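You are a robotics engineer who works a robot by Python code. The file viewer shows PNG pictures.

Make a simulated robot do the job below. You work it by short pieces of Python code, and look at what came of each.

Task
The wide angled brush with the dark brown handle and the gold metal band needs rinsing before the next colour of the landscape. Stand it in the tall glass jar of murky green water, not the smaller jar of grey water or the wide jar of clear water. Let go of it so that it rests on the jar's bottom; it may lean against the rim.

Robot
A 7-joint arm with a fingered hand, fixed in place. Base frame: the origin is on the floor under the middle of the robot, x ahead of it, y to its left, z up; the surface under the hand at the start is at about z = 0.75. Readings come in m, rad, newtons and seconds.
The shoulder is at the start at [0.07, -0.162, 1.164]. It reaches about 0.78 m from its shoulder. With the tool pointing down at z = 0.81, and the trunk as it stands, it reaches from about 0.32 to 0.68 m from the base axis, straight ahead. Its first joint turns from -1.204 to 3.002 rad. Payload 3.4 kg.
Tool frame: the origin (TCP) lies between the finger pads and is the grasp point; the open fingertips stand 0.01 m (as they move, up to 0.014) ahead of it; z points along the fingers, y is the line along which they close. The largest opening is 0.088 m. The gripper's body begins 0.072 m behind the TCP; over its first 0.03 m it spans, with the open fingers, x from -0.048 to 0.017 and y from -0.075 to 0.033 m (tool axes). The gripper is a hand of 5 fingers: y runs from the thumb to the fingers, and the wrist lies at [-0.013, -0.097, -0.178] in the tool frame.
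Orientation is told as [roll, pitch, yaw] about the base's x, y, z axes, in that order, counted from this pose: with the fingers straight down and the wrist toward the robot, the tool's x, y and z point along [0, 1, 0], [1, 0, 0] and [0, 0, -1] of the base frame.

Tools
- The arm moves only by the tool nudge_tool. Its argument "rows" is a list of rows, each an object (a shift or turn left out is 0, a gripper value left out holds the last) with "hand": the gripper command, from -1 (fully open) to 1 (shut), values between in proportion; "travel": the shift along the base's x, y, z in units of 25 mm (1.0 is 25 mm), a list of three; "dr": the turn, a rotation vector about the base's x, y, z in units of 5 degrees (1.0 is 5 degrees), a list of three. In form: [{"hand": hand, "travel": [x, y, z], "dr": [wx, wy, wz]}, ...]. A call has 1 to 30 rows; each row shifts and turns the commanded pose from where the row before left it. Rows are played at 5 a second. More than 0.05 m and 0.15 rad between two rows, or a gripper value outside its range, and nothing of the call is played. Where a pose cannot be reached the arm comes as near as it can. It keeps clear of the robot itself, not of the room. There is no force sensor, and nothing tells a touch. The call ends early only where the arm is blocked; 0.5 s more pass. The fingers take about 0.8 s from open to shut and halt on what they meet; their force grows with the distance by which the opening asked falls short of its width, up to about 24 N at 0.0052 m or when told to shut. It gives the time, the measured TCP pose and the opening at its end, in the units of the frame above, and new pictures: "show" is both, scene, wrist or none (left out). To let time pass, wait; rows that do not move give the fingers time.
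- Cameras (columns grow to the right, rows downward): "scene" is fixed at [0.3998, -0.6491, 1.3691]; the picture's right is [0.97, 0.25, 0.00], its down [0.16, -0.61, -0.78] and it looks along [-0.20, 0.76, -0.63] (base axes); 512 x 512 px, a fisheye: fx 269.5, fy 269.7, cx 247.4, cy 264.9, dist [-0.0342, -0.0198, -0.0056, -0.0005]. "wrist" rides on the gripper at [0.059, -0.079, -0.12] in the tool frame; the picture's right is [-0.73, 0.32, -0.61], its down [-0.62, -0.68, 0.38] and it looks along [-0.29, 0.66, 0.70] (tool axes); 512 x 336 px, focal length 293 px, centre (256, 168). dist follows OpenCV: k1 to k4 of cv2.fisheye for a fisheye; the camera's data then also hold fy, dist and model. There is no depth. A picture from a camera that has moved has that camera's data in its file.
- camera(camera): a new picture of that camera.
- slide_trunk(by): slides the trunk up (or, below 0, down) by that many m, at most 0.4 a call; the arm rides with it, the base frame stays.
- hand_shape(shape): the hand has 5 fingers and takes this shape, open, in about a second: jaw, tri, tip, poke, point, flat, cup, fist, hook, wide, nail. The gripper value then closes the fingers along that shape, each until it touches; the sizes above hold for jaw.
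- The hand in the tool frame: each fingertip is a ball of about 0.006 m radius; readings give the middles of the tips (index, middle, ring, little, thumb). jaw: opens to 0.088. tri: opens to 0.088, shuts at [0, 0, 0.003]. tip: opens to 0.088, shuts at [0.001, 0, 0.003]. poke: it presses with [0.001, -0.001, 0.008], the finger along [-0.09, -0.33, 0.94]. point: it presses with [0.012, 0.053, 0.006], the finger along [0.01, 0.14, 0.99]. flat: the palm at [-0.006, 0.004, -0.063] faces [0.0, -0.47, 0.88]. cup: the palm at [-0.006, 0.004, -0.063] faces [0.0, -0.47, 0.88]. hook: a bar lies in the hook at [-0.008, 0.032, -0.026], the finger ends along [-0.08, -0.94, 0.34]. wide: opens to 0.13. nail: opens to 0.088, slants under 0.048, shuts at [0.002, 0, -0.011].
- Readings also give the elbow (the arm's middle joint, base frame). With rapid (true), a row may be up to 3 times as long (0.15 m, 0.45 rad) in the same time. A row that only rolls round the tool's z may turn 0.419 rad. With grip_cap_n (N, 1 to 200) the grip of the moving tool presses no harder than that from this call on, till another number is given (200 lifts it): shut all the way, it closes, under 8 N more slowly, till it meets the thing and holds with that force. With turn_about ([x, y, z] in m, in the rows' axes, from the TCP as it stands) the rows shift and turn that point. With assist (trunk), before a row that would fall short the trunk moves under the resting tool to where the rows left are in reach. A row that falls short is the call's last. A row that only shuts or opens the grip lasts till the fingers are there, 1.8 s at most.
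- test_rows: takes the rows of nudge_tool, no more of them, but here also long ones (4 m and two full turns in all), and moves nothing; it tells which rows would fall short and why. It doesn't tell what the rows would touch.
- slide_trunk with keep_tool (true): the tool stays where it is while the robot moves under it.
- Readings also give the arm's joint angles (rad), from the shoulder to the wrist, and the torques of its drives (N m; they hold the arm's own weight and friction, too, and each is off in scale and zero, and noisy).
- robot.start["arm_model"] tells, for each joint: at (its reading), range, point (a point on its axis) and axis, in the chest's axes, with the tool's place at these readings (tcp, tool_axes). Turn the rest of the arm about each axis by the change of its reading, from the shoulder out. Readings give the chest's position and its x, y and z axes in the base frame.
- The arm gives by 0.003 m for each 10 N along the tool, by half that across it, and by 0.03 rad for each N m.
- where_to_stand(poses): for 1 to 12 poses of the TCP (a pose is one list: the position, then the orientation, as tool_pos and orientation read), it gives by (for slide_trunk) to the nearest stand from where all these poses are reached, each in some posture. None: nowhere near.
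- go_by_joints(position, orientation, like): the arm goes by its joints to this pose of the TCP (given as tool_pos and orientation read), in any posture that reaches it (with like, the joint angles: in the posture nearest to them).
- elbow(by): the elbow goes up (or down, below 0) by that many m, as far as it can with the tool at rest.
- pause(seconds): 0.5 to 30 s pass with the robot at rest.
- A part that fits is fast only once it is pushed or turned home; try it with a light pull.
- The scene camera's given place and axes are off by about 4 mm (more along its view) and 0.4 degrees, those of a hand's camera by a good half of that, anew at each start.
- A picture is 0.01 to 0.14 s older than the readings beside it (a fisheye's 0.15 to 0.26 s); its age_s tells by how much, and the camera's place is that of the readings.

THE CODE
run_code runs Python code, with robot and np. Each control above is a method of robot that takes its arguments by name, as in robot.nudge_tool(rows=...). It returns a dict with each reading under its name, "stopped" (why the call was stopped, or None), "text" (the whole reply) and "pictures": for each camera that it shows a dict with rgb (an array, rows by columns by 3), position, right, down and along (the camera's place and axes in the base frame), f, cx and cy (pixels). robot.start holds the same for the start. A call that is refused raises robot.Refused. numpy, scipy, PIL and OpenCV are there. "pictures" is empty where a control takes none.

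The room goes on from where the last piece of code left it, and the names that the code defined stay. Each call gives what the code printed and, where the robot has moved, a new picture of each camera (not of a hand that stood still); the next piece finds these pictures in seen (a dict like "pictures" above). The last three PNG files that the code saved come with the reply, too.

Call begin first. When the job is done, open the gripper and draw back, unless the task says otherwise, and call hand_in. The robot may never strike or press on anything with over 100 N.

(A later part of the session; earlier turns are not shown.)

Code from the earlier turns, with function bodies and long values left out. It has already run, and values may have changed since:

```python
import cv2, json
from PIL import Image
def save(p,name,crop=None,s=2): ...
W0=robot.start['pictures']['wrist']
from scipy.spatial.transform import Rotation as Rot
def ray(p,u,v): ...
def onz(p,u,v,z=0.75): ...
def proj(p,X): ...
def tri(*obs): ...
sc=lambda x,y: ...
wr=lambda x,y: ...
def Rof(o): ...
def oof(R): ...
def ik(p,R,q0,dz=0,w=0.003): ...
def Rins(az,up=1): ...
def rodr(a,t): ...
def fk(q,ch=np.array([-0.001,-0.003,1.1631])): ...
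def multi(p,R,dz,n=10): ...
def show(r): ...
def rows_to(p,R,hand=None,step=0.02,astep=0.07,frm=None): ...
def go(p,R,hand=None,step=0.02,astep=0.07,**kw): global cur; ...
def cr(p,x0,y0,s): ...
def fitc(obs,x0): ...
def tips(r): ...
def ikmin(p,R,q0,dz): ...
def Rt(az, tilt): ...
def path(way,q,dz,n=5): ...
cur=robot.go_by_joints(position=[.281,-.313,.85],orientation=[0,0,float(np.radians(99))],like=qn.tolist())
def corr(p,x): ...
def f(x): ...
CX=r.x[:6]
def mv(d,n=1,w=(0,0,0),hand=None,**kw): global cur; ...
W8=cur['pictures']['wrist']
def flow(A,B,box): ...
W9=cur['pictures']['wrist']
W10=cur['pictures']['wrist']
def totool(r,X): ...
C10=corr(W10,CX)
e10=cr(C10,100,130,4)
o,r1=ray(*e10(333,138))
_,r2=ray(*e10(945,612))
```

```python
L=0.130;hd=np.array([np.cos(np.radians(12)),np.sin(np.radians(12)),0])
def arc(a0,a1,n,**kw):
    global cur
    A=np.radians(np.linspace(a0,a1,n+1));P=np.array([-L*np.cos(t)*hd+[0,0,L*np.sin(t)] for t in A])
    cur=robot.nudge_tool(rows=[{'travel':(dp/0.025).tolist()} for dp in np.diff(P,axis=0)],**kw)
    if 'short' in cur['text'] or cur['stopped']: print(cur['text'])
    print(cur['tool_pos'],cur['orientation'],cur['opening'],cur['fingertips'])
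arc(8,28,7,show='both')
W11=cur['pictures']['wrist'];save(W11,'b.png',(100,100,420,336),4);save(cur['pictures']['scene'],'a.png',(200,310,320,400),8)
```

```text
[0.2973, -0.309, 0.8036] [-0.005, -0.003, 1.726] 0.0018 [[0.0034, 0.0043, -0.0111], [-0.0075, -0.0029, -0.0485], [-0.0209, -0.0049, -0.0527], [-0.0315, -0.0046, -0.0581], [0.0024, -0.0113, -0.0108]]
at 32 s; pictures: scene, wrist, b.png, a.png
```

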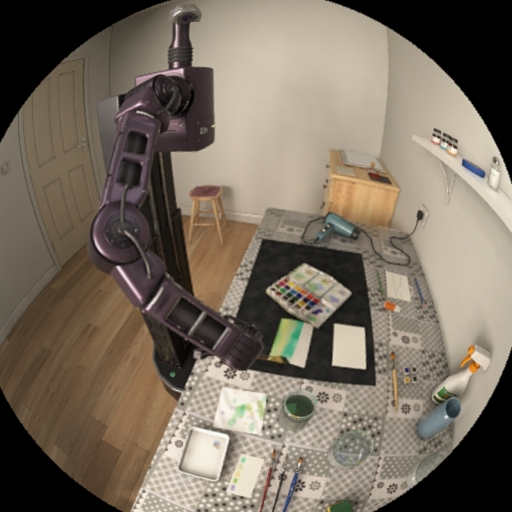

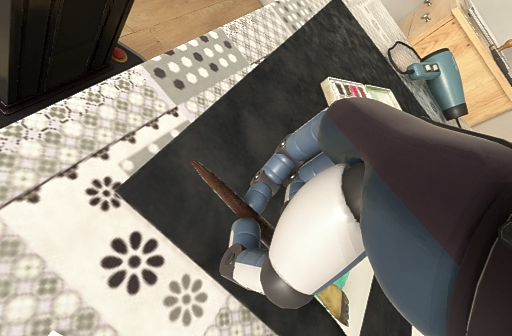

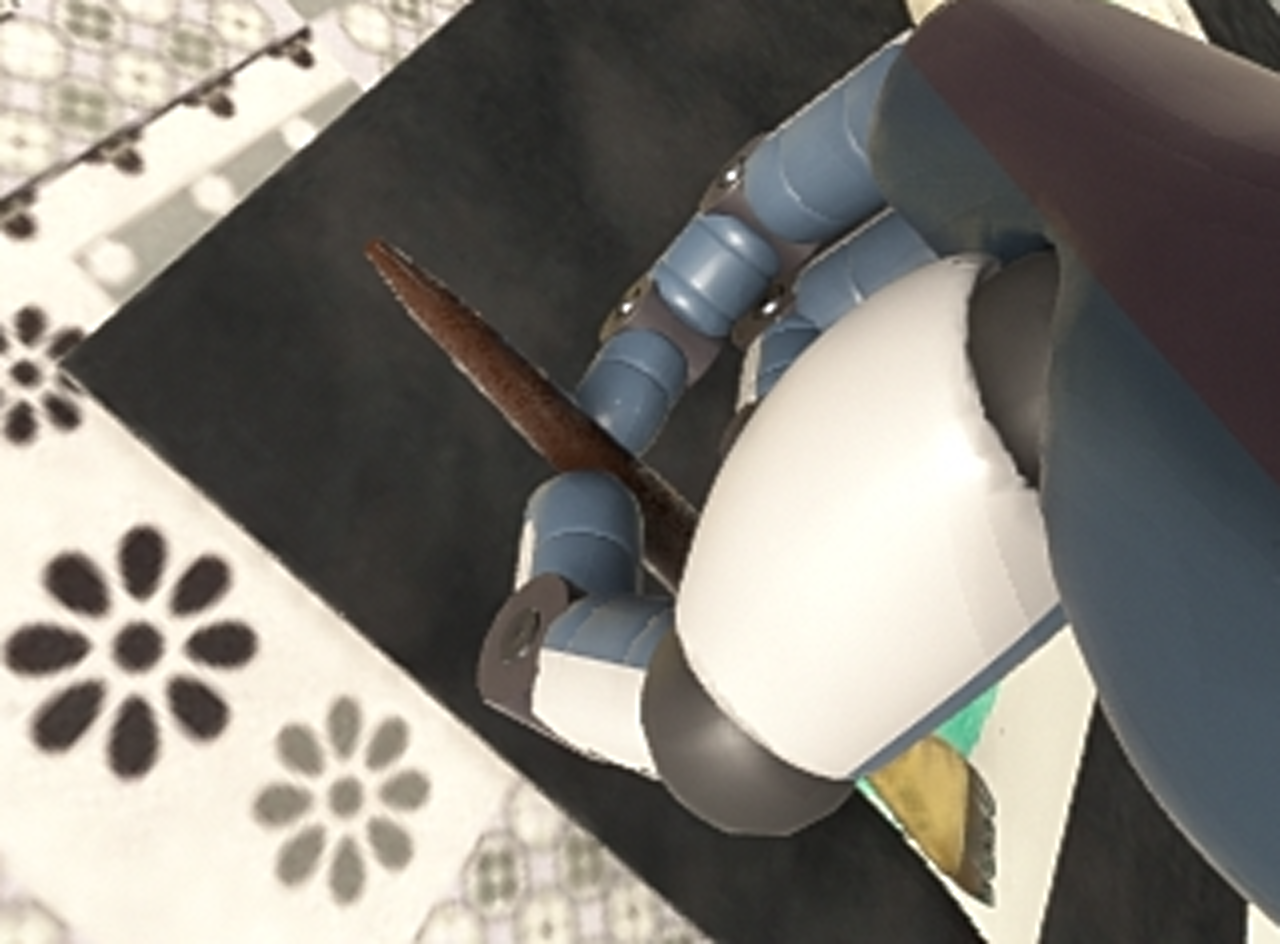

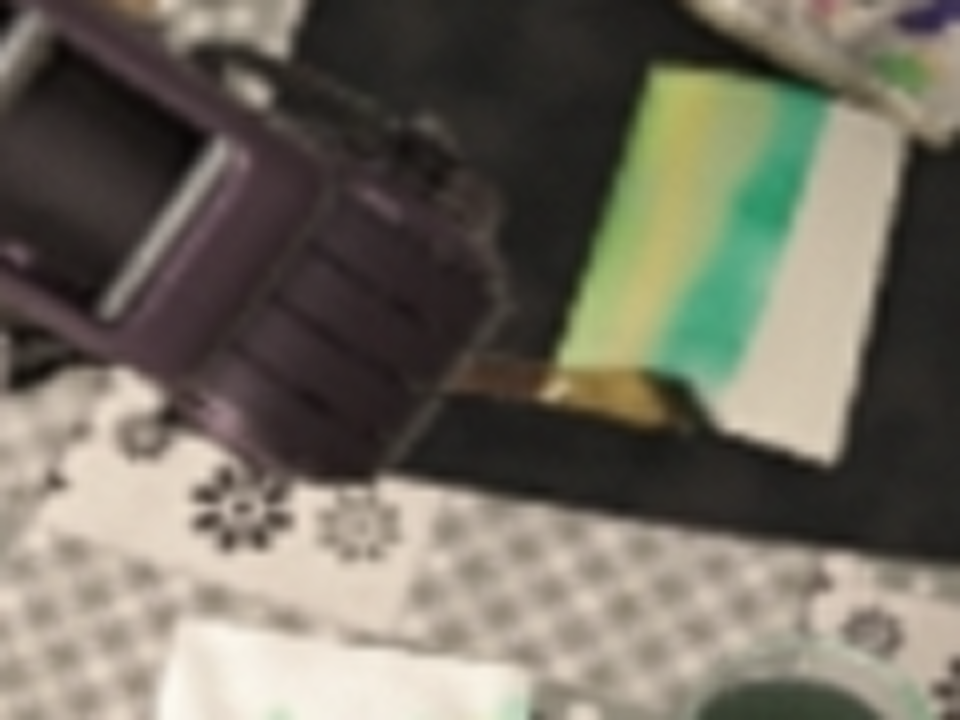

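```python
C=corr(W11,CX);e=cr(C,100,100,4);s=cr(cur['pictures']['scene'],200,310,8)
print('tip',tri(e(993,905),s(697,432)),'fer end',tri(e(962,872),s(672,425)))
def pinch(r): return tips(r)[[0,4]].mean(0)
def axis_from_end(r,C,uv,dist=0.0428):
    P=pinch(r);o,r1=ray(C,*uv);bq=r1@(o-P);disc=bq**2-((o-P)@(o-P)-dist**2)
    out=[]
    for sg in (-1,1):
        E=o+(-bq+sg*np.sqrt(max(disc,0)))*r1;u=(P-E)/np.linalg.norm(P-E);out.append((u,u@Rof(r['orientation']),P+u*.13))
    return out
for o_ in axis_from_end(cur,C,e(372,243)[1:]):print(o_)
cur=robot.pause(seconds=2)
W12=robot.camera(camera='wrist')['pictures']['wrist'];save(W12,'b.png',(100,100,420,336),4);print(cur['opening'],cur['fingertips'])
```

```text
tip (array([ 0.4094, -0.2966,  0.7852]), [0.0007, 0.0007]) fer end (array([ 0.4013, -0.2958,  0.7848]), [0.0004, 0.0004])
(array([ 0.8934,  0.3006, -0.3339]), array([-0.9274,  0.1579,  0.339 ]), array([ 0.4111, -0.2739,  0.7711]))
(array([ 0.8709, -0.2671,  0.4127]), array([-0.8212, -0.3972, -0.4097]), array([ 0.4081, -0.3477,  0.8682]))
0.0018 [[0.0034, 0.0043, -0.0111], [-0.0075, -0.0029, -0.0485], [-0.0209, -0.0049, -0.0527], [-0.0315, -0.0046, -0.0581], [0.0024, -0.0113, -0.0108]]
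at 34 s; pictures: scene, wrist, b.png
```

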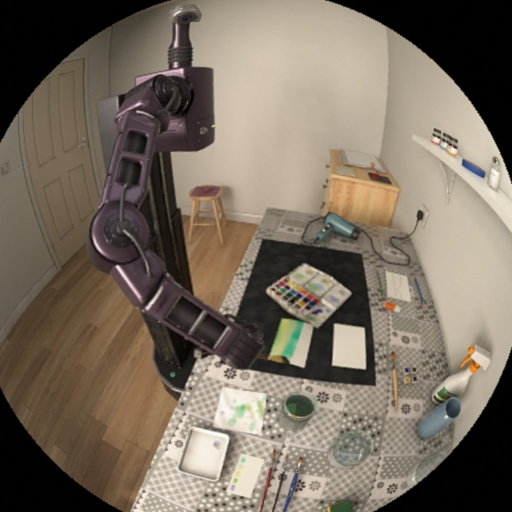

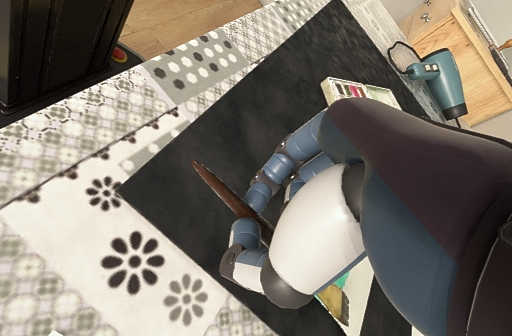

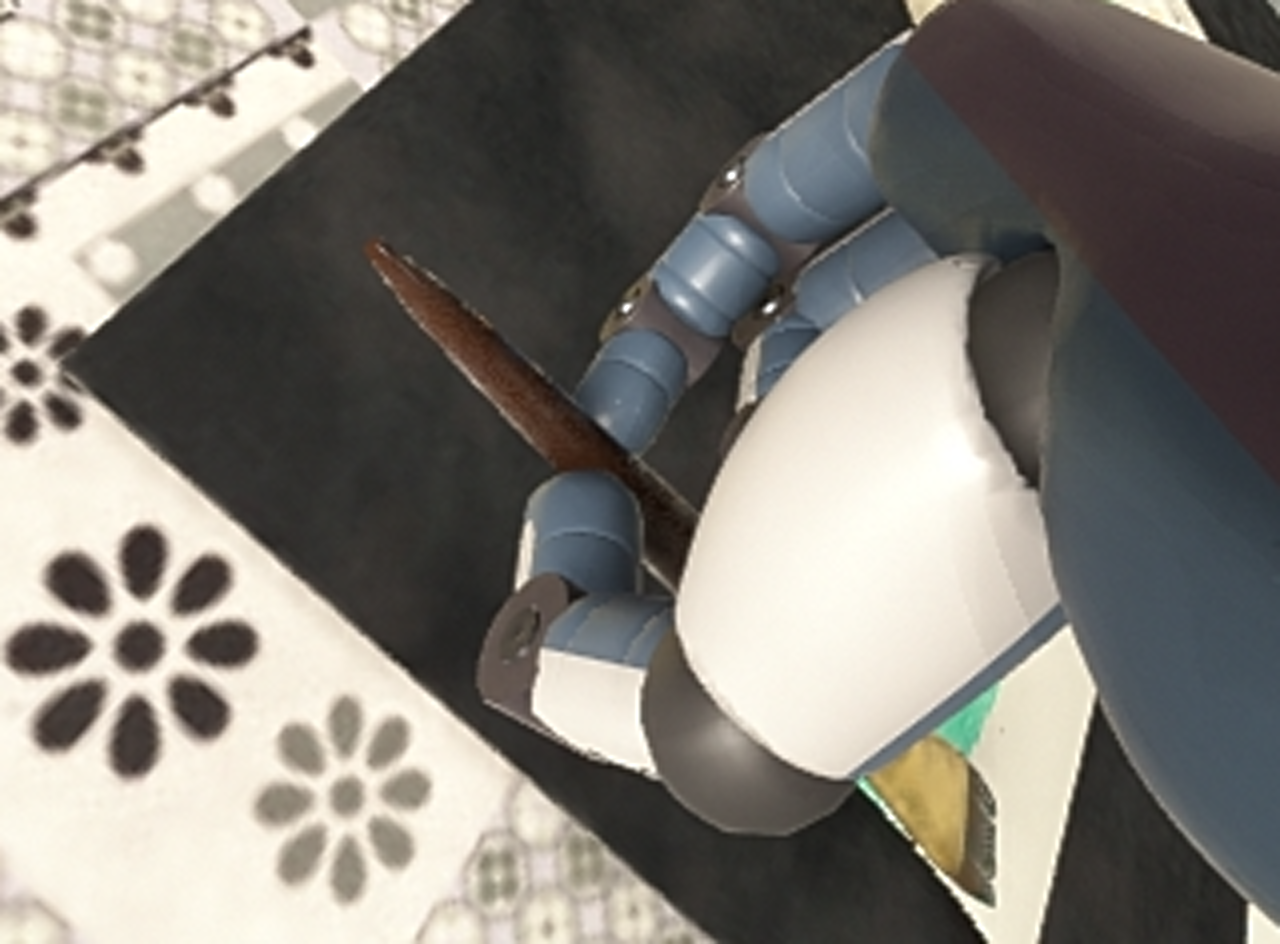

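```python
mv([0.01,0,0.13],13,show='wrist')
W13=cur['pictures']['wrist']
ut=np.array([-0.935,0.12,0.333]);ut/=np.linalg.norm(ut)
def Rup(az,u):
    R=Rt(az,19);v=R@u;ax=np.cross(v,[0,0,-1.]);return Rot.from_rotvec(ax/np.linalg.norm(ax)*np.arccos(-v[2])).as_matrix()@R
dz=cur['chest position'][2]-1.1631
Rc=Rof(cur['orientation']);pc=np.array(cur['tool_pos'])
for az in (0,20):
    Rg=Rup(az,ut);w=Rot.from_matrix(Rg@Rc.T).as_rotvec();print(az,np.degrees(np.linalg.norm(w)))
    q=np.array(cur['joint angles']);pg=np.array([0.41,-0.36,1.03])
    for s_ in np.linspace(0,1,9):
        R=Rot.from_rotvec(w*s_).as_matrix()@Rc;p=pc+(pg-pc)*s_
        q,er,pts=ikmin(p,R,q,dz);print(q.round(2),round(er,3),'u',(R@ut).round(2),'y',R[:,1].round(2),'tip',(p+R@([.003,-.0035,-.011]+ut*.13)).round(3))
    print(robot.test_rows(rows=rows_to(pg,Rg,astep=0.1))['text'])
```

```text
[0.3062, -0.3097, 0.9339] [-0.005, -0.003, 1.726] 0.0018 [5.24, 10.15, 4.28, 0.12, 0.55, 0.27, 0.07]
0 161.16241773623727
[ 0.36  1.31 -0.98  1.66 -1.14  1.01  1.34] 0.0 u [ 0.91  0.26 -0.33] y [-0.15  0.99  0.  ] tip [ 0.422 -0.279  0.902]
[ 0.3   1.3  -0.92  1.5  -0.82  1.04  1.32] 0.0 u [ 0.92  0.07 -0.39] y [0.14 0.97 0.18] tip [ 0.436 -0.312  0.906]
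[ 0.22  1.29 -0.87  1.37 -0.53  1.05  1.35] 0.0 u [ 0.87 -0.11 -0.48] y [0.42 0.85 0.33] tip [ 0.442 -0.343  0.905]
[ 0.12  1.29 -0.82  1.31 -0.25  1.03  1.4 ] 0.0 u [ 0.77 -0.25 -0.59] y [0.67 0.62 0.41] tip [ 0.441 -0.367  0.902]
[-0.01  1.31 -0.76  1.33  0.05  0.95  1.45] 0.0 u [ 0.62 -0.33 -0.71] y [0.85 0.33 0.42] tip [ 0.434 -0.384  0.898]
[-0.17  1.33 -0.68  1.42  0.4   0.82  1.43] 0.0 u [ 0.45 -0.34 -0.83] y [ 0.93 -0.    0.36] tip [ 0.423 -0.392  0.894]
[-0.34  1.36 -0.57  1.57  0.83  0.7   1.32] 0.0 u [ 0.28 -0.28 -0.92] y [ 0.91 -0.32  0.24] tip [ 0.412 -0.39   0.894]
[-0.46  1.4  -0.51  1.74  1.39  0.64  1.07] 0.0 u [ 0.12 -0.17 -0.98] y [ 0.8  -0.6   0.08] tip [ 0.404 -0.38   0.898]
[-0.44  1.45 -0.53  1.92  1.99  0.7   0.8 ] 0.0 u [-0. -0. -1.] y [ 0.6  -0.79 -0.12] tip [ 0.401 -0.363  0.907]
every row is in reach
fingertips at the last pose, as now bent (base frame): [[0.407, -0.367, 1.036], [0.373, -0.386, 1.039], [0.363, -0.388, 1.028], [0.356, -0.392, 1.02], [0.397, -0.355, 1.036]]
20 145.1110024603518
[ 0.36  1.31 -0.98  1.66 -1.14  1.01  1.34] 0.0 u [ 0.91  0.26 -0.33] y [-0.15  0.99  0.  ] tip [ 0.422 -0.279  0.902]
[ 0.34  1.29 -0.94  1.49 -0.88  1.07  1.37] 0.0 u [ 0.91  0.09 -0.41] y [0.1  0.98 0.16] tip [ 0.435 -0.309  0.903]
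[ 0.31  1.27 -0.91  1.36 -0.66  1.12  1.43] 0.0 u [ 0.86 -0.06 -0.51] y [0.37 0.89 0.27] tip [ 0.441 -0.336  0.901]
[ 0.27  1.26 -0.88  1.26 -0.44  1.12  1.53] 0.0 u [ 0.76 -0.18 -0.63] y [0.61 0.72 0.34] tip [ 0.441 -0.359  0.898]
[ 0.19  1.27 -0.85  1.23 -0.23  1.08  1.64] 0.0 u [ 0.62 -0.25 -0.74] y [0.8  0.49 0.35] tip [ 0.435 -0.375  0.894]
[ 0.1   1.3  -0.82  1.27  0.01  0.98  1.73] 0.0 u [ 0.46 -0.27 -0.85] y [0.93 0.22 0.3 ] tip [ 0.427 -0.383  0.892]
[-0.02  1.35 -0.78  1.37  0.29  0.83  1.78] 0.0 u [ 0.29 -0.23 -0.93] y [ 0.98 -0.06  0.2 ] tip [ 0.417 -0.384  0.893]
[-0.14  1.4  -0.73  1.51  0.64  0.68  1.74] 0.0 u [ 0.13 -0.13 -0.98] y [ 0.94 -0.32  0.05] tip [ 0.408 -0.378  0.897]
[-0.22  1.47 -0.7   1.67  1.13  0.55  1.57] 0.0 u [ 0. -0. -1.] y [ 0.83 -0.54 -0.12] tip [ 0.403 -0.366  0.907]
every row is in reach
fingertips at the last pose, as now bent (base frame): [[0.411, -0.368, 1.037], [0.385, -0.398, 1.039], [0.376, -0.403, 1.028], [0.371, -0.409, 1.02], [0.397, -0.36, 1.037]]
at 37 s; pictures: scene, wrist
```

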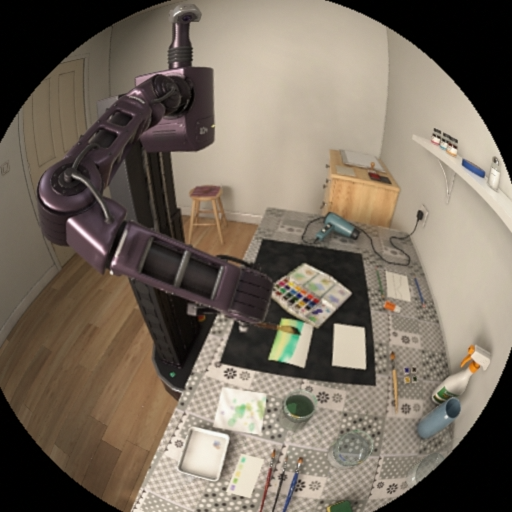

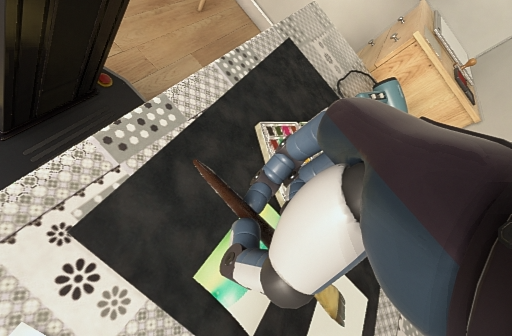

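```python
Rg=Rup(20,ut)
go([0.42,-0.37,1.03],Rg,astep=0.055,show='both')
print(cur['fingertips'])
W14=cur['pictures']['wrist'];S14=cur['pictures']['scene']
save(W14,'b.png',None,2.5);save(S14,'a.png',(200,270,380,450),5)
```

```text
{'stopped': None, 'clock': 46.8, 'tool_pos': [0.4199, -0.3706, 1.0283], 'orientation': [1.232, 0.118, -0.578], 'opening': 0.0009, 'joint angles': [-0.267, 1.415, -0.576, 1.604, 0.969, 0.504, 1.702], 'elbow': [0.0786, -0.4642, 1.288], 'trunk travel left (down, up)': [-0.836, 0.104]}
[[0.0026, 0.0043, -0.0097], [-0.0075, -0.0029, -0.0485], [-0.0209, -0.0049, -0.0527], [-0.0315, -0.0046, -0.0581], [0.0035, -0.0117, -0.0116]]
at 47 s; pictures: scene, wrist, b.png, a.png
```

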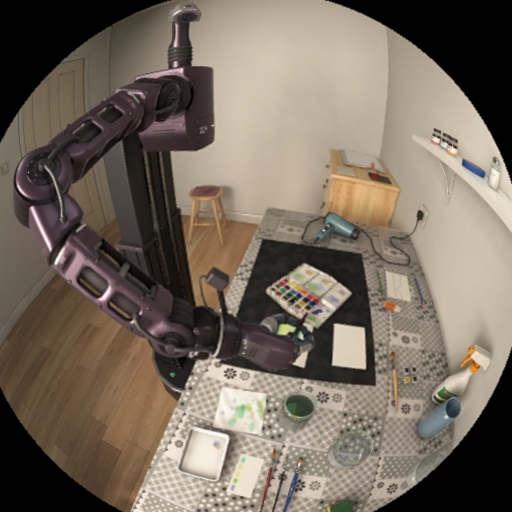

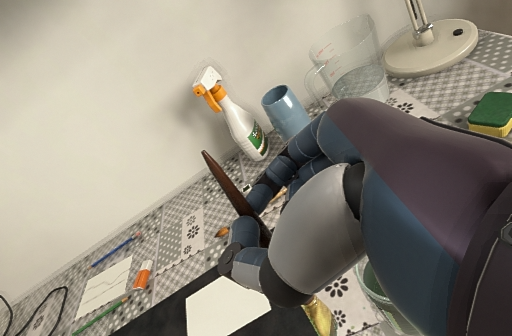

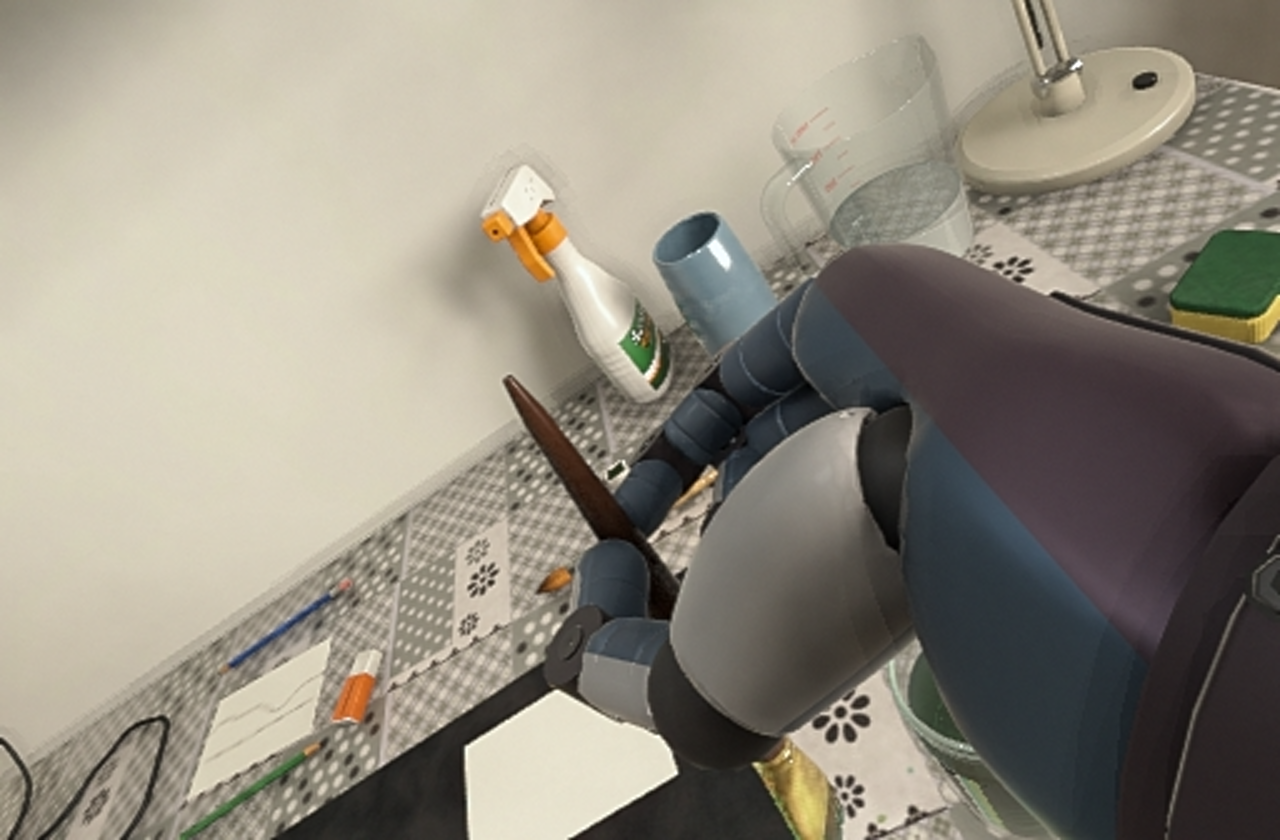

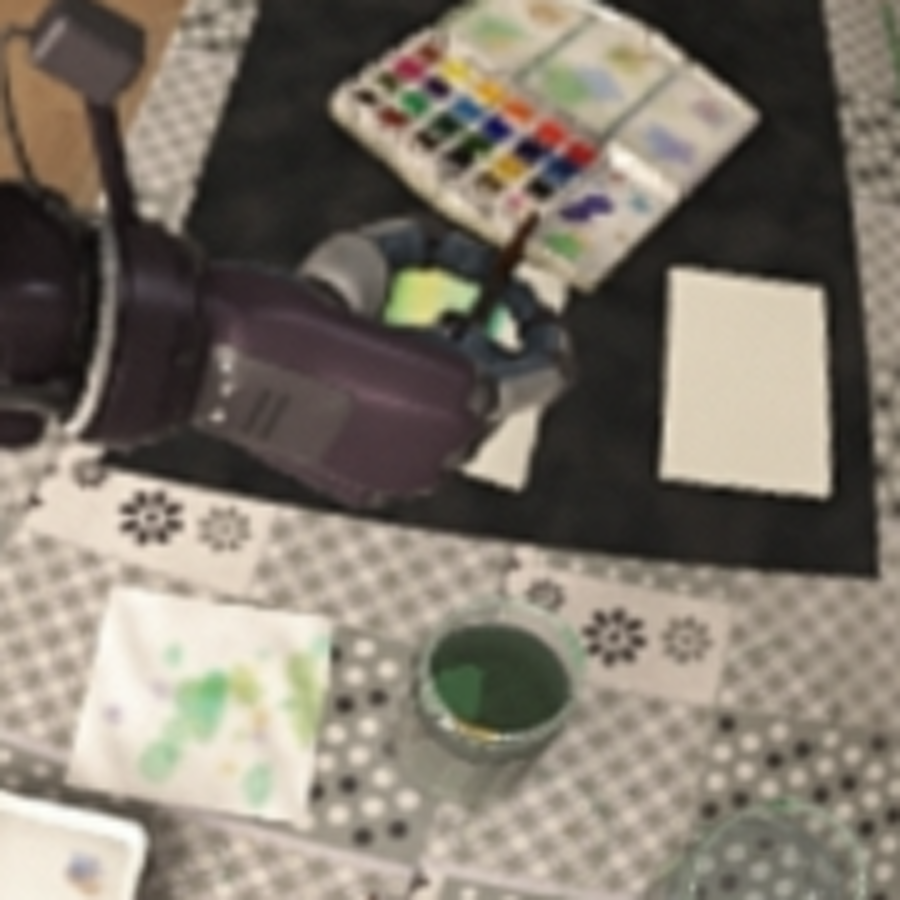

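```python
C=corr(W14,CX);e=cr(C,0,0,2.5);s=cr(S14,200,270,5)
E,er=tri(e(509,377),s(536,213));P=pinch(cur);print('end',E,er,'pinch',P,np.linalg.norm(E-P),(P-E)/np.linalg.norm(P-E))
def solve_axis(r,C,uvE,uvF,ts=np.arange(0.10,0.145,0.003)):
    o,r1=ray(C,*uvE);_,r2=ray(C,*uvF);P=pinch(r);res=[]
    for t1 in np.arange(0.09,0.16,0.0002):
        P1=o+t1*r1;bq=r2@(o-P1);disc=bq**2-((o-P1)@(o-P1)-0.1147**2)
        P2=o+(-bq+np.sqrt(disc))*r2;u=(P2-P1)/0.1147
        res.append((np.linalg.norm(np.cross(P-P1,u)),P1,u,(P-P1)@u))
    return min(res,key=lambda x:x[0])
res=solve_axis(cur,C,e(509,377)[1:],e(772,750)[1:]);print(res,res[2]@Rof(cur['orientation']),res[1]+res[2]*.172)
save(W14,'b.png',(180,130,440,336),4)
```

```text
end [ 0.4198 -0.3817  1.0761] [0.0011, 0.0011] pinch [ 0.4125 -0.3766  1.0351] 0.041918805532251344 [-0.1732  0.1216 -0.9773]
(np.float64(0.002383275648584048), array([ 0.4192, -0.3826,  1.0756]), array([-0.1476,  0.0897, -0.985 ]), np.float64(0.041389900373845816)) [-0.9435 -0.0554  0.3267] [ 0.3938 -0.3672  0.9062]
at 47 s; pictures: b.png
```

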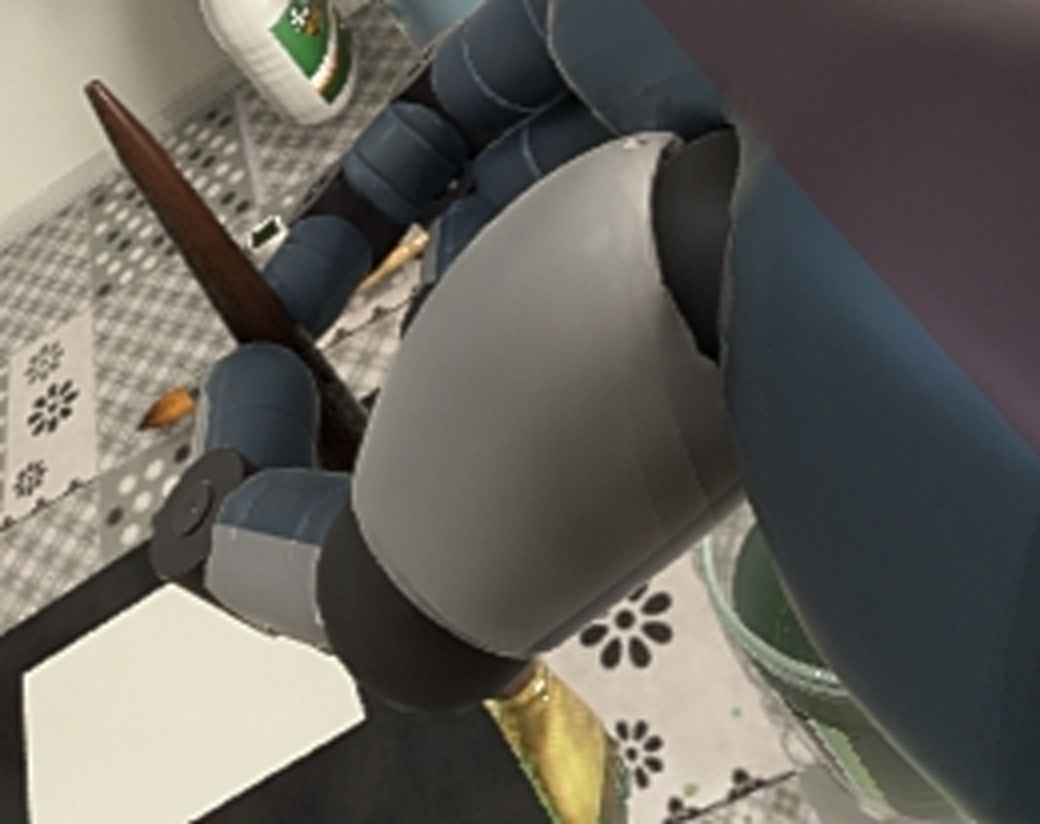

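```python
ut=res[2]@Rof(cur['orientation']);Et=totool(cur,res[1]);print(ut,Et,'axis at pinch',Et+ut*res[3],totool(cur,P))
C0=corr(W0,CX);c=cr(C0,20,190,5);e=cr(C,180,130,4);s=cr(S14,200,270,5)
# scene camera offset, from known table points
for n,X,uv in [('big',[0.2769,-0.3431,0.7491],s(151,518)),('grey',[0.3149,-0.3395,0.7491],s(224,529))]: print(n,onz(*uv,.7491)-X)
print('flower by jar',onz(*s(614,637),.7491),onz(*e(625,621),.7491),onz(*c(775,14),.7491))
rim=[c(960,84),c(1030,110),c(1062,190),c(1045,255),c(975,295),c(905,250),c(878,180),c(895,115),
 s(500,600),s(583,665),s(500,745),s(418,675),s(560,618),s(440,620),s(445,728),s(562,722),e(703,545),e(712,600),e(765,665),e(835,697)]
jar,er=fitc(rim,[.453,-.427,.85,.033]);print(jar,er)
def circ(cx,cy,z,r,n=60):
    t=np.linspace(0,2*np.pi,n);return np.stack([cx+r*np.cos(t),cy+r*np.sin(t),z+0*t],1)
def over(p,name,crop,s,sets):
    im=cv2.resize(p['rgb'][crop[1]:crop[3],crop[0]:crop[2]],None,fx=s,fy=s,interpolation=cv2.INTER_CUBIC).copy()
    for X in sets:
        for u,v in (proj(p,X)-crop[:2]+.5)*s-.5: cv2.circle(im,(int(u),int(v)),2,(255,0,0),-1)
    Image.fromarray(im).save(name)
J=[circ(*jar,30),circ(jar[0],jar[1],.7495,jar[3],30)]
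over(C0,'a.png',(150,190,260,275),9,J);over(S14,'b.png',(265,375,335,445),12,J);over(C,'c.png',(330,240,440,336),8,J)
```

```text
[-0.9435 -0.0554  0.3267] [ 0.0415  0.0003 -0.0257] axis at pinch [ 0.0024 -0.002  -0.0121] [ 0.0031 -0.0037 -0.0107]
big [-0.0036  0.0035  0.    ]
grey [-0.0039  0.0033  0.    ]
flower by jar [ 0.5162 -0.3587  0.7491] [ 0.5169 -0.3617  0.7491] [ 0.519  -0.359   0.7491]
[ 0.4538 -0.4286  0.8491  0.0341] [ 0.0016  0.0028 -0.0005 -0.0022 -0.001  -0.0015  0.0005  0.0021 -0.0003
 -0.0011  0.0001  0.0015  0.0005  0.0017  0.0017 -0.0006 -0.0026 -0.002
 -0.0011  0.0005]
at 47 s; pictures: a.png, b.png, c.png
```

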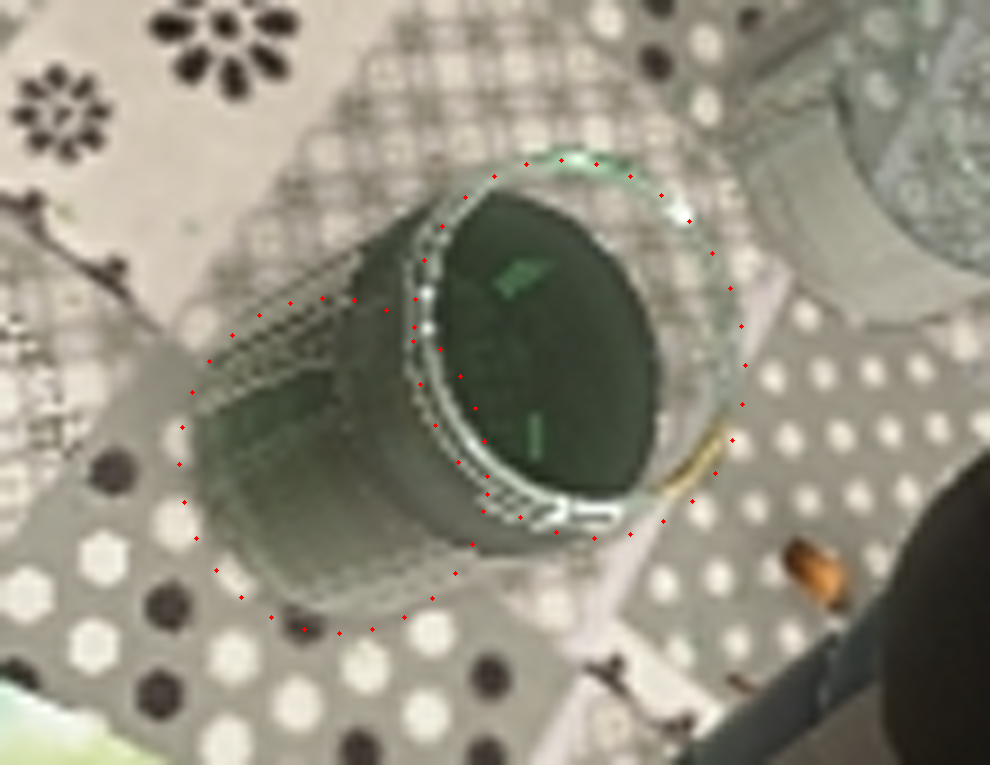

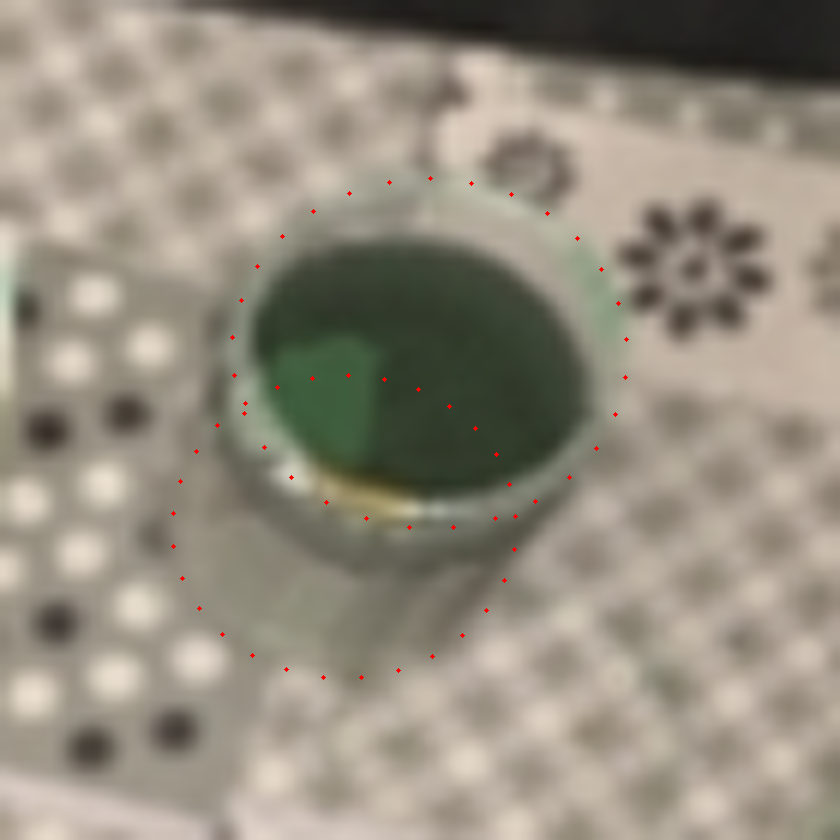

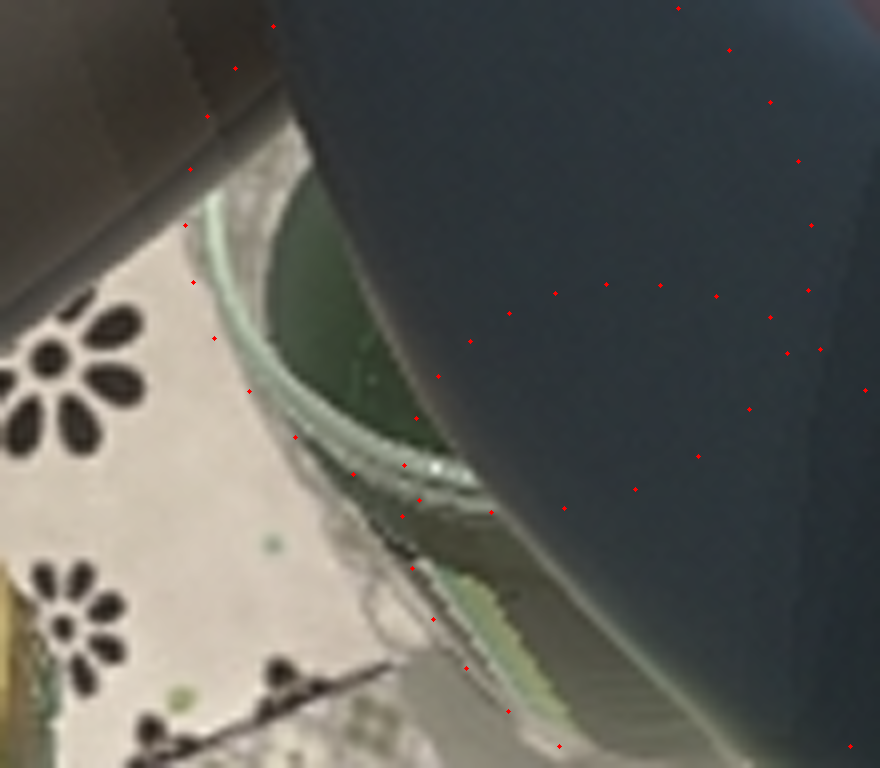

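```python
JC=np.array([0.455,-0.429]);LB=0.173
TIPt=Et+ut*LB
def align(R,udes):
    v=R@ut;ax=np.cross(v,udes);return Rot.from_rotvec(ax/np.linalg.norm(ax)*np.arccos(v@udes)).as_matrix()@R
def udes(lean,az):
    l,a_=np.radians([lean,az]);return -np.array([np.sin(l)*np.cos(a_),np.sin(l)*np.sin(a_),np.cos(l)])
R1=Rot.from_euler('z',-12,degrees=True).as_matrix()@Rof(cur['orientation'])
LA=42;ld=np.array([np.cos(np.radians(LA)),np.sin(np.radians(LA))])
RI=align(R1,udes(10,LA));print(RI)
def tcp_for(tip,R): return np.array(tip)-R@TIPt
txy=JC-0.006*ld
p1=tcp_for([*txy,0.885],RI);p2=tcp_for([*txy,0.755],RI);print(p1,p2)
rows=rows_to(p1,RI,step=0.012,astep=0.04)
print(robot.test_rows(rows=rows+rows_to(p2,RI,frm=(p1,RI)))['text'])
go(p1,RI,step=0.012,astep=0.04,show='both')
def tipnow(r=None):
    r=r or cur;return np.array(r['tool_pos'])+Rof(r['orientation'])@TIPt
print(tipnow())
def views():
    Cw=corr(cur['pictures']['wrist'],CX);R=Rof(cur['orientation'])
    B=np.array([cur['tool_pos']+R@(Et+ut*t) for t in np.linspace(0,LB,12)])
    Jr=circ(*JC,.849,.034,30)
    over(Cw,'b.png',(170,120,450,336),4,[B,Jr]);over(cur['pictures']['scene'],'a.png',(220,320,380,460),6,[B,Jr])
views()
```

```text
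[[ 0.3088  0.7218  0.6194]
 [ 0.3773 -0.6908  0.6168]
 [ 0.8731  0.0432 -0.4856]]
[ 0.4757 -0.4125  1.0067] [ 0.4757 -0.4125  0.8767]
every row is in reach
fingertips at the last pose, as now bent (base frame): [[0.474, -0.419, 0.883], [0.443, -0.442, 0.893], [0.433, -0.449, 0.883], [0.427, -0.456, 0.877], [0.461, -0.41, 0.884]]
{'stopped': None, 'clock': 49.0, 'tool_pos': [0.4776, -0.4128, 1.0049], 'orientation': [1.061, -0.043, -0.761], 'opening': 0.0015, 'joint angles': [-0.176, 1.189, -0.365, 1.484, 1.052, 0.175, 1.33], 'elbow': [0.0761, -0.4472, 1.2245], 'trunk travel left (down, up)': [-0.836, 0.104]}
[ 0.4523 -0.4336  0.8833]
at 49 s; pictures: scene, wrist, b.png, a.png
```

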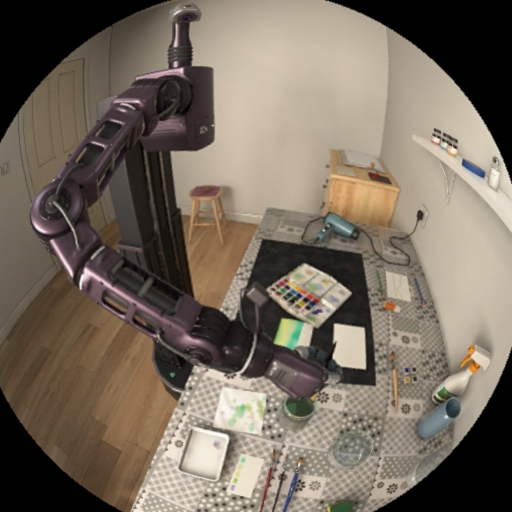

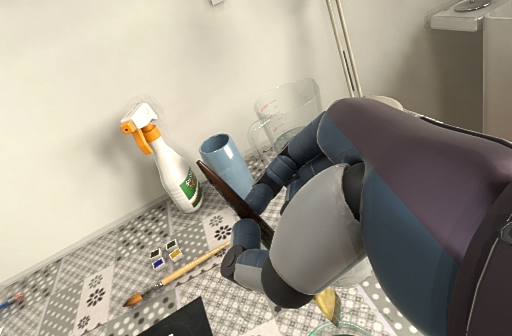

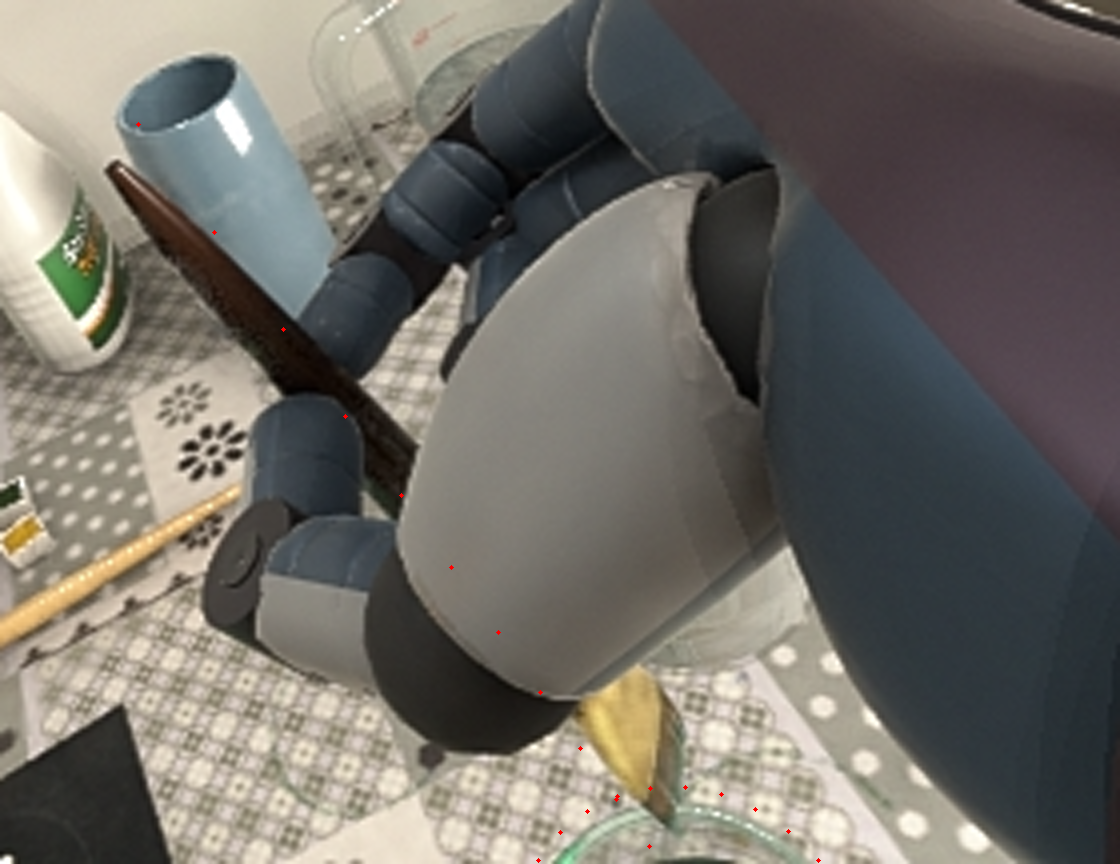

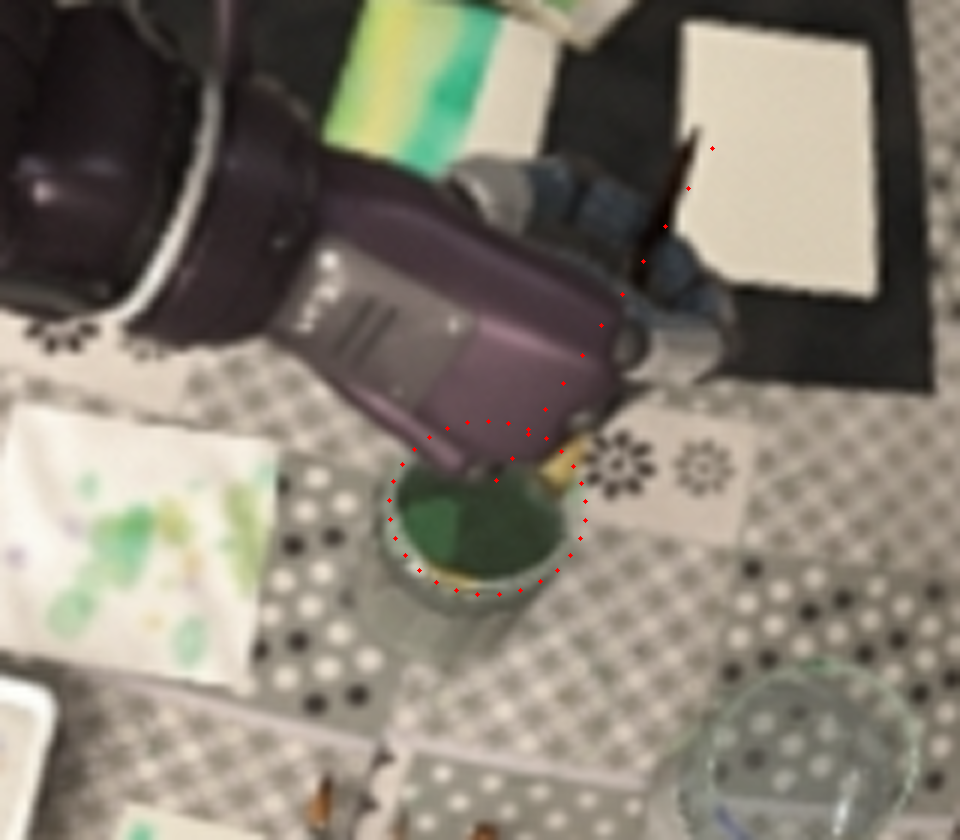

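```python
W15=cur['pictures']['wrist'];S15=cur['pictures']['scene'];r15=cur
C15=corr(W15,CX);e15=cr(C15,170,120,4)
S15c=dict(S15);S15c['position']=S15['position']+np.array([0.0025,-0.003,0])
s15=cr(S15c,220,320,6)
E,er=tri(e15(112,165),s15(697,127));print('end',E,er,'pinch',pinch(cur),cur['fingertips'])
F,er=tri(e15(658,750),s15(552,478));print('ferrule end',F,er,np.linalg.norm(F-E),(F-E)/np.linalg.norm(F-E),((F-E)/np.linalg.norm(F-E))@Rof(cur['orientation']))
S14c=dict(S14);S14c['position']=S15c['position'];s=cr(S14c,265,375,12);c=cr(C0,150,190,9);e=cr(C,330,240,8)
rim=[c(570,160),c(680,212),c(730,340),c(700,455),c(600,514),c(480,465),c(428,320),c(470,200),
 s(430,185),s(600,305),s(590,440),s(420,510),s(290,470),s(240,340),e(213,200),e(245,335),e(330,425),e(440,468),e15(565,857),e15(620,822),e15(690,808),e15(750,825),e15(790,857)]
jar,er=fitc(rim,[.453,-.427,.85,.033]);print(jar,er)
```

```text
end [ 0.4736 -0.4086  1.0514] [0.0001, 0.0001] pinch [ 0.4687 -0.4155  1.0121] [[0.0025, 0.0034, -0.0104], [-0.0075, -0.0029, -0.0485], [-0.0209, -0.0049, -0.0527], [-0.0315, -0.0046, -0.0581], [0.0025, -0.012, -0.011]]
ferrule end [ 0.4686 -0.4413  0.8996] [0.0019, 0.0019] 0.15539479851841032 [-0.0319 -0.2108 -0.977 ] [-0.9418  0.0801  0.3265]
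[ 0.4564 -0.429   0.8448  0.0318] [ 0.002   0.0026  0.0004 -0.0007 -0.0007 -0.0002 -0.001   0.0008  0.0007
 -0.0006  0.0015 -0.0001  0.0021  0.0011 -0.0005 -0.0003 -0.0003 -0.0007
 -0.0013 -0.0023 -0.0012 -0.0005 -0.0008]
at 49 s; pictures: none, as the robot has not moved
```

```python
JC=jar[:2].copy();ZR=0.846
ut=((F-E)/np.linalg.norm(F-E))@Rof(cur['orientation']);Et=totool(cur,E);TIPt=Et+ut*LB
def views():
    Cw=corr(cur['pictures']['wrist'],CX);R=Rof(cur['orientation'])
    Sc=dict(cur['pictures']['scene']);Sc['position']=S15c['position']
    B=np.array([cur['tool_pos']+R@(Et+ut*t) for t in np.linspace(0,LB,12)])
    Jr=circ(*JC,ZR,.032,30)
    over(Cw,'b.png',(170,120,450,336),4,[B,Jr]);over(Sc,'a.png',(240,340,370,460),7,[B,Jr])
    print('tip',tipnow(),tipnow()[:2]-JC,cur['fingertips'])
mv([-0.010,0.011,0],4)
mv([0,0,-0.022],5,show='both');views()
```

```text
[0.4652, -0.4024, 1.0055] [1.063, -0.04, -0.761] 0.0015 [3.16, 11.03, 5.06, 1.0, 0.12, 0.77, 0.04]
[0.4664, -0.4013, 0.9847] [1.062, -0.041, -0.761] 0.0015 [3.42, 11.29, 4.86, 0.8, 0.16, 0.76, 0.06]
tip [ 0.4568 -0.4333  0.8622] [ 0.0004 -0.0042] [[0.0025, 0.0034, -0.0104], [-0.0075, -0.0029, -0.0485], [-0.0209, -0.0049, -0.0527], [-0.0315, -0.0046, -0.0581], [0.0025, -0.012, -0.011]]
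at 52 s; pictures: scene, wrist, b.png, a.png
```

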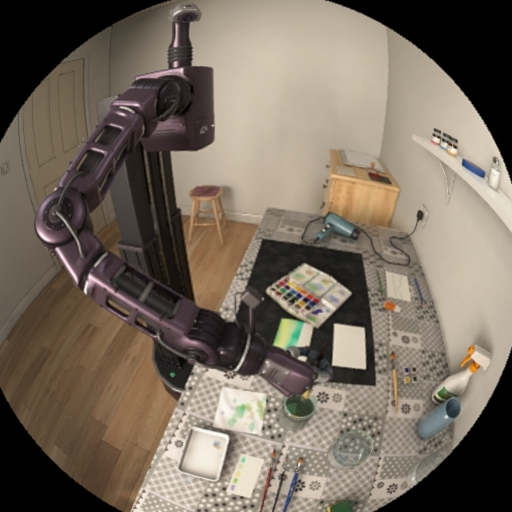

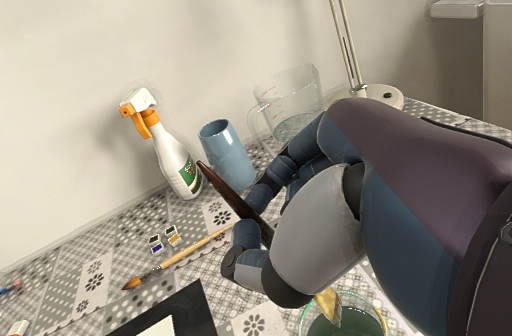

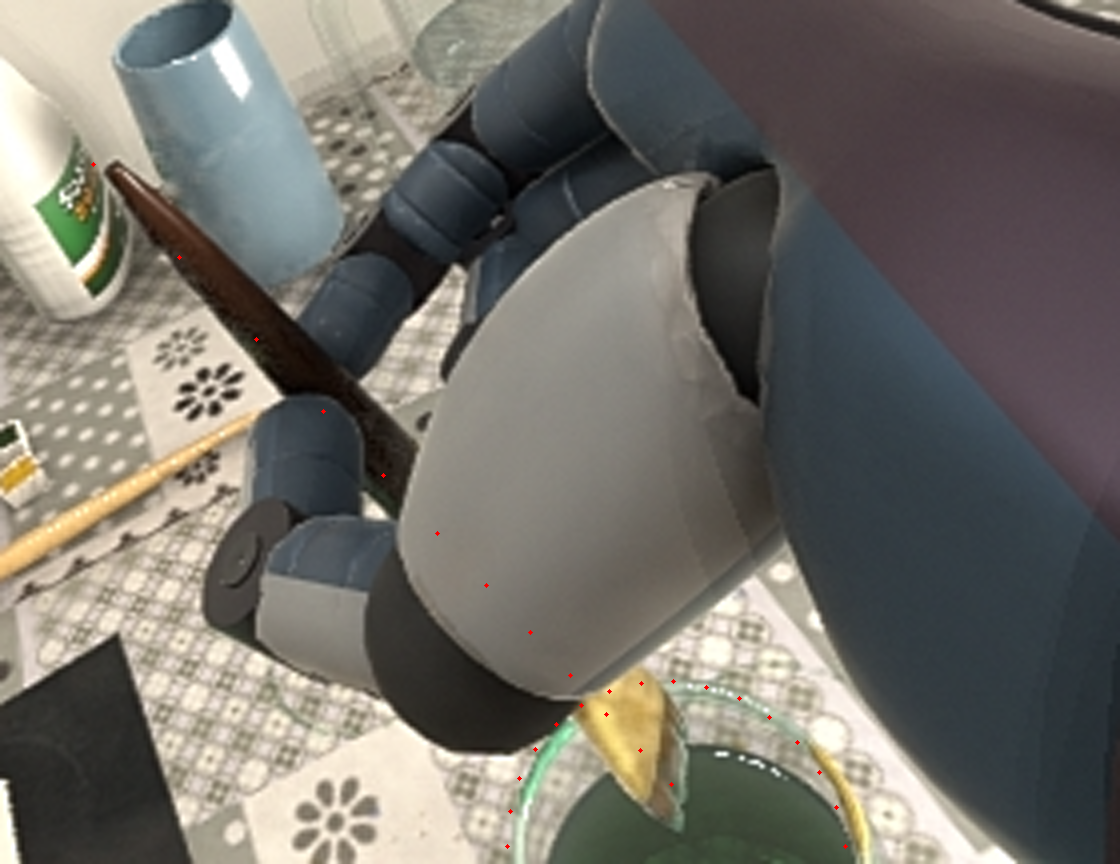

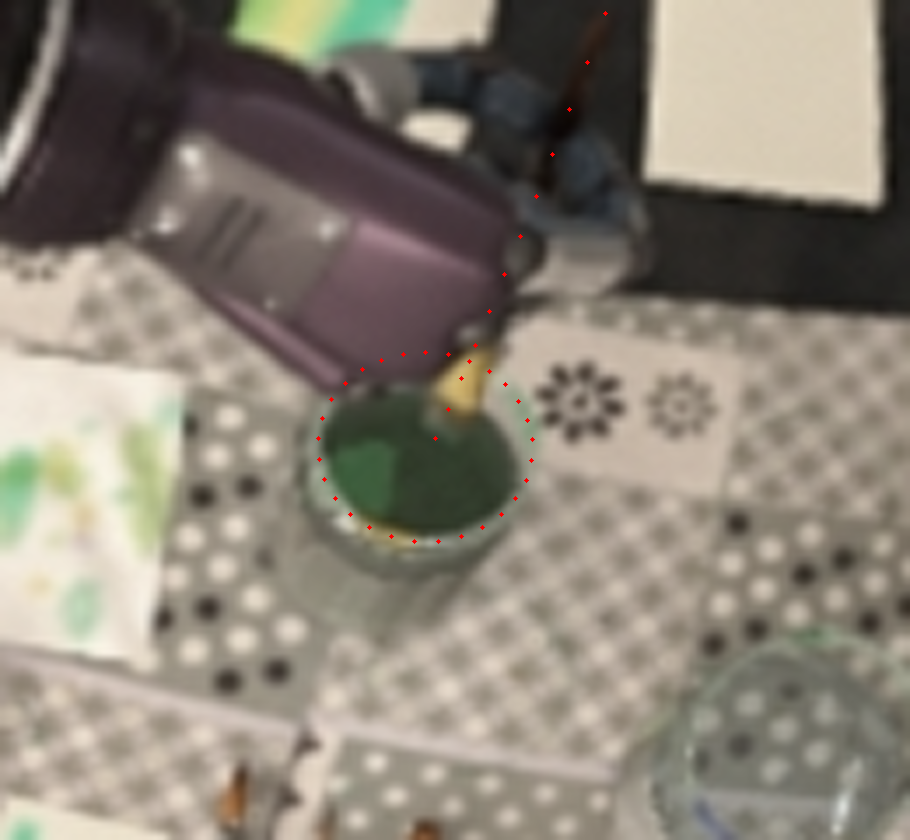

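```python
def look():
    global cur
    cur=robot.nudge_tool(rows=[{}],show='both');show(cur);views()
cur=robot.slide_trunk(by=-0.03);cur=robot.slide_trunk(by=-0.035);look()
```

```text
{'stopped': None, 'clock': 54.1, 'tool_pos': [0.4658, -0.4014, 0.9186], 'orientation': [1.062, -0.041, -0.761], 'opening': 0.0015, 'joint angles': [-0.216, 1.133, -0.34, 1.484, 1.068, 0.188, 1.255], 'elbow': [0.064, -0.4375, 1.1432], 'trunk travel left (down, up)': [-0.771, 0.169]}
tip [ 0.4562 -0.4334  0.7961] [-0.0002 -0.0043] [[0.0038, 0.0025, -0.0102], [-0.0075, -0.0029, -0.0485], [-0.0209, -0.0049, -0.0527], [-0.0315, -0.0046, -0.0581], [0.0025, -0.012, -0.011]]
at 54 s; pictures: scene, wrist, b.png, a.png
```

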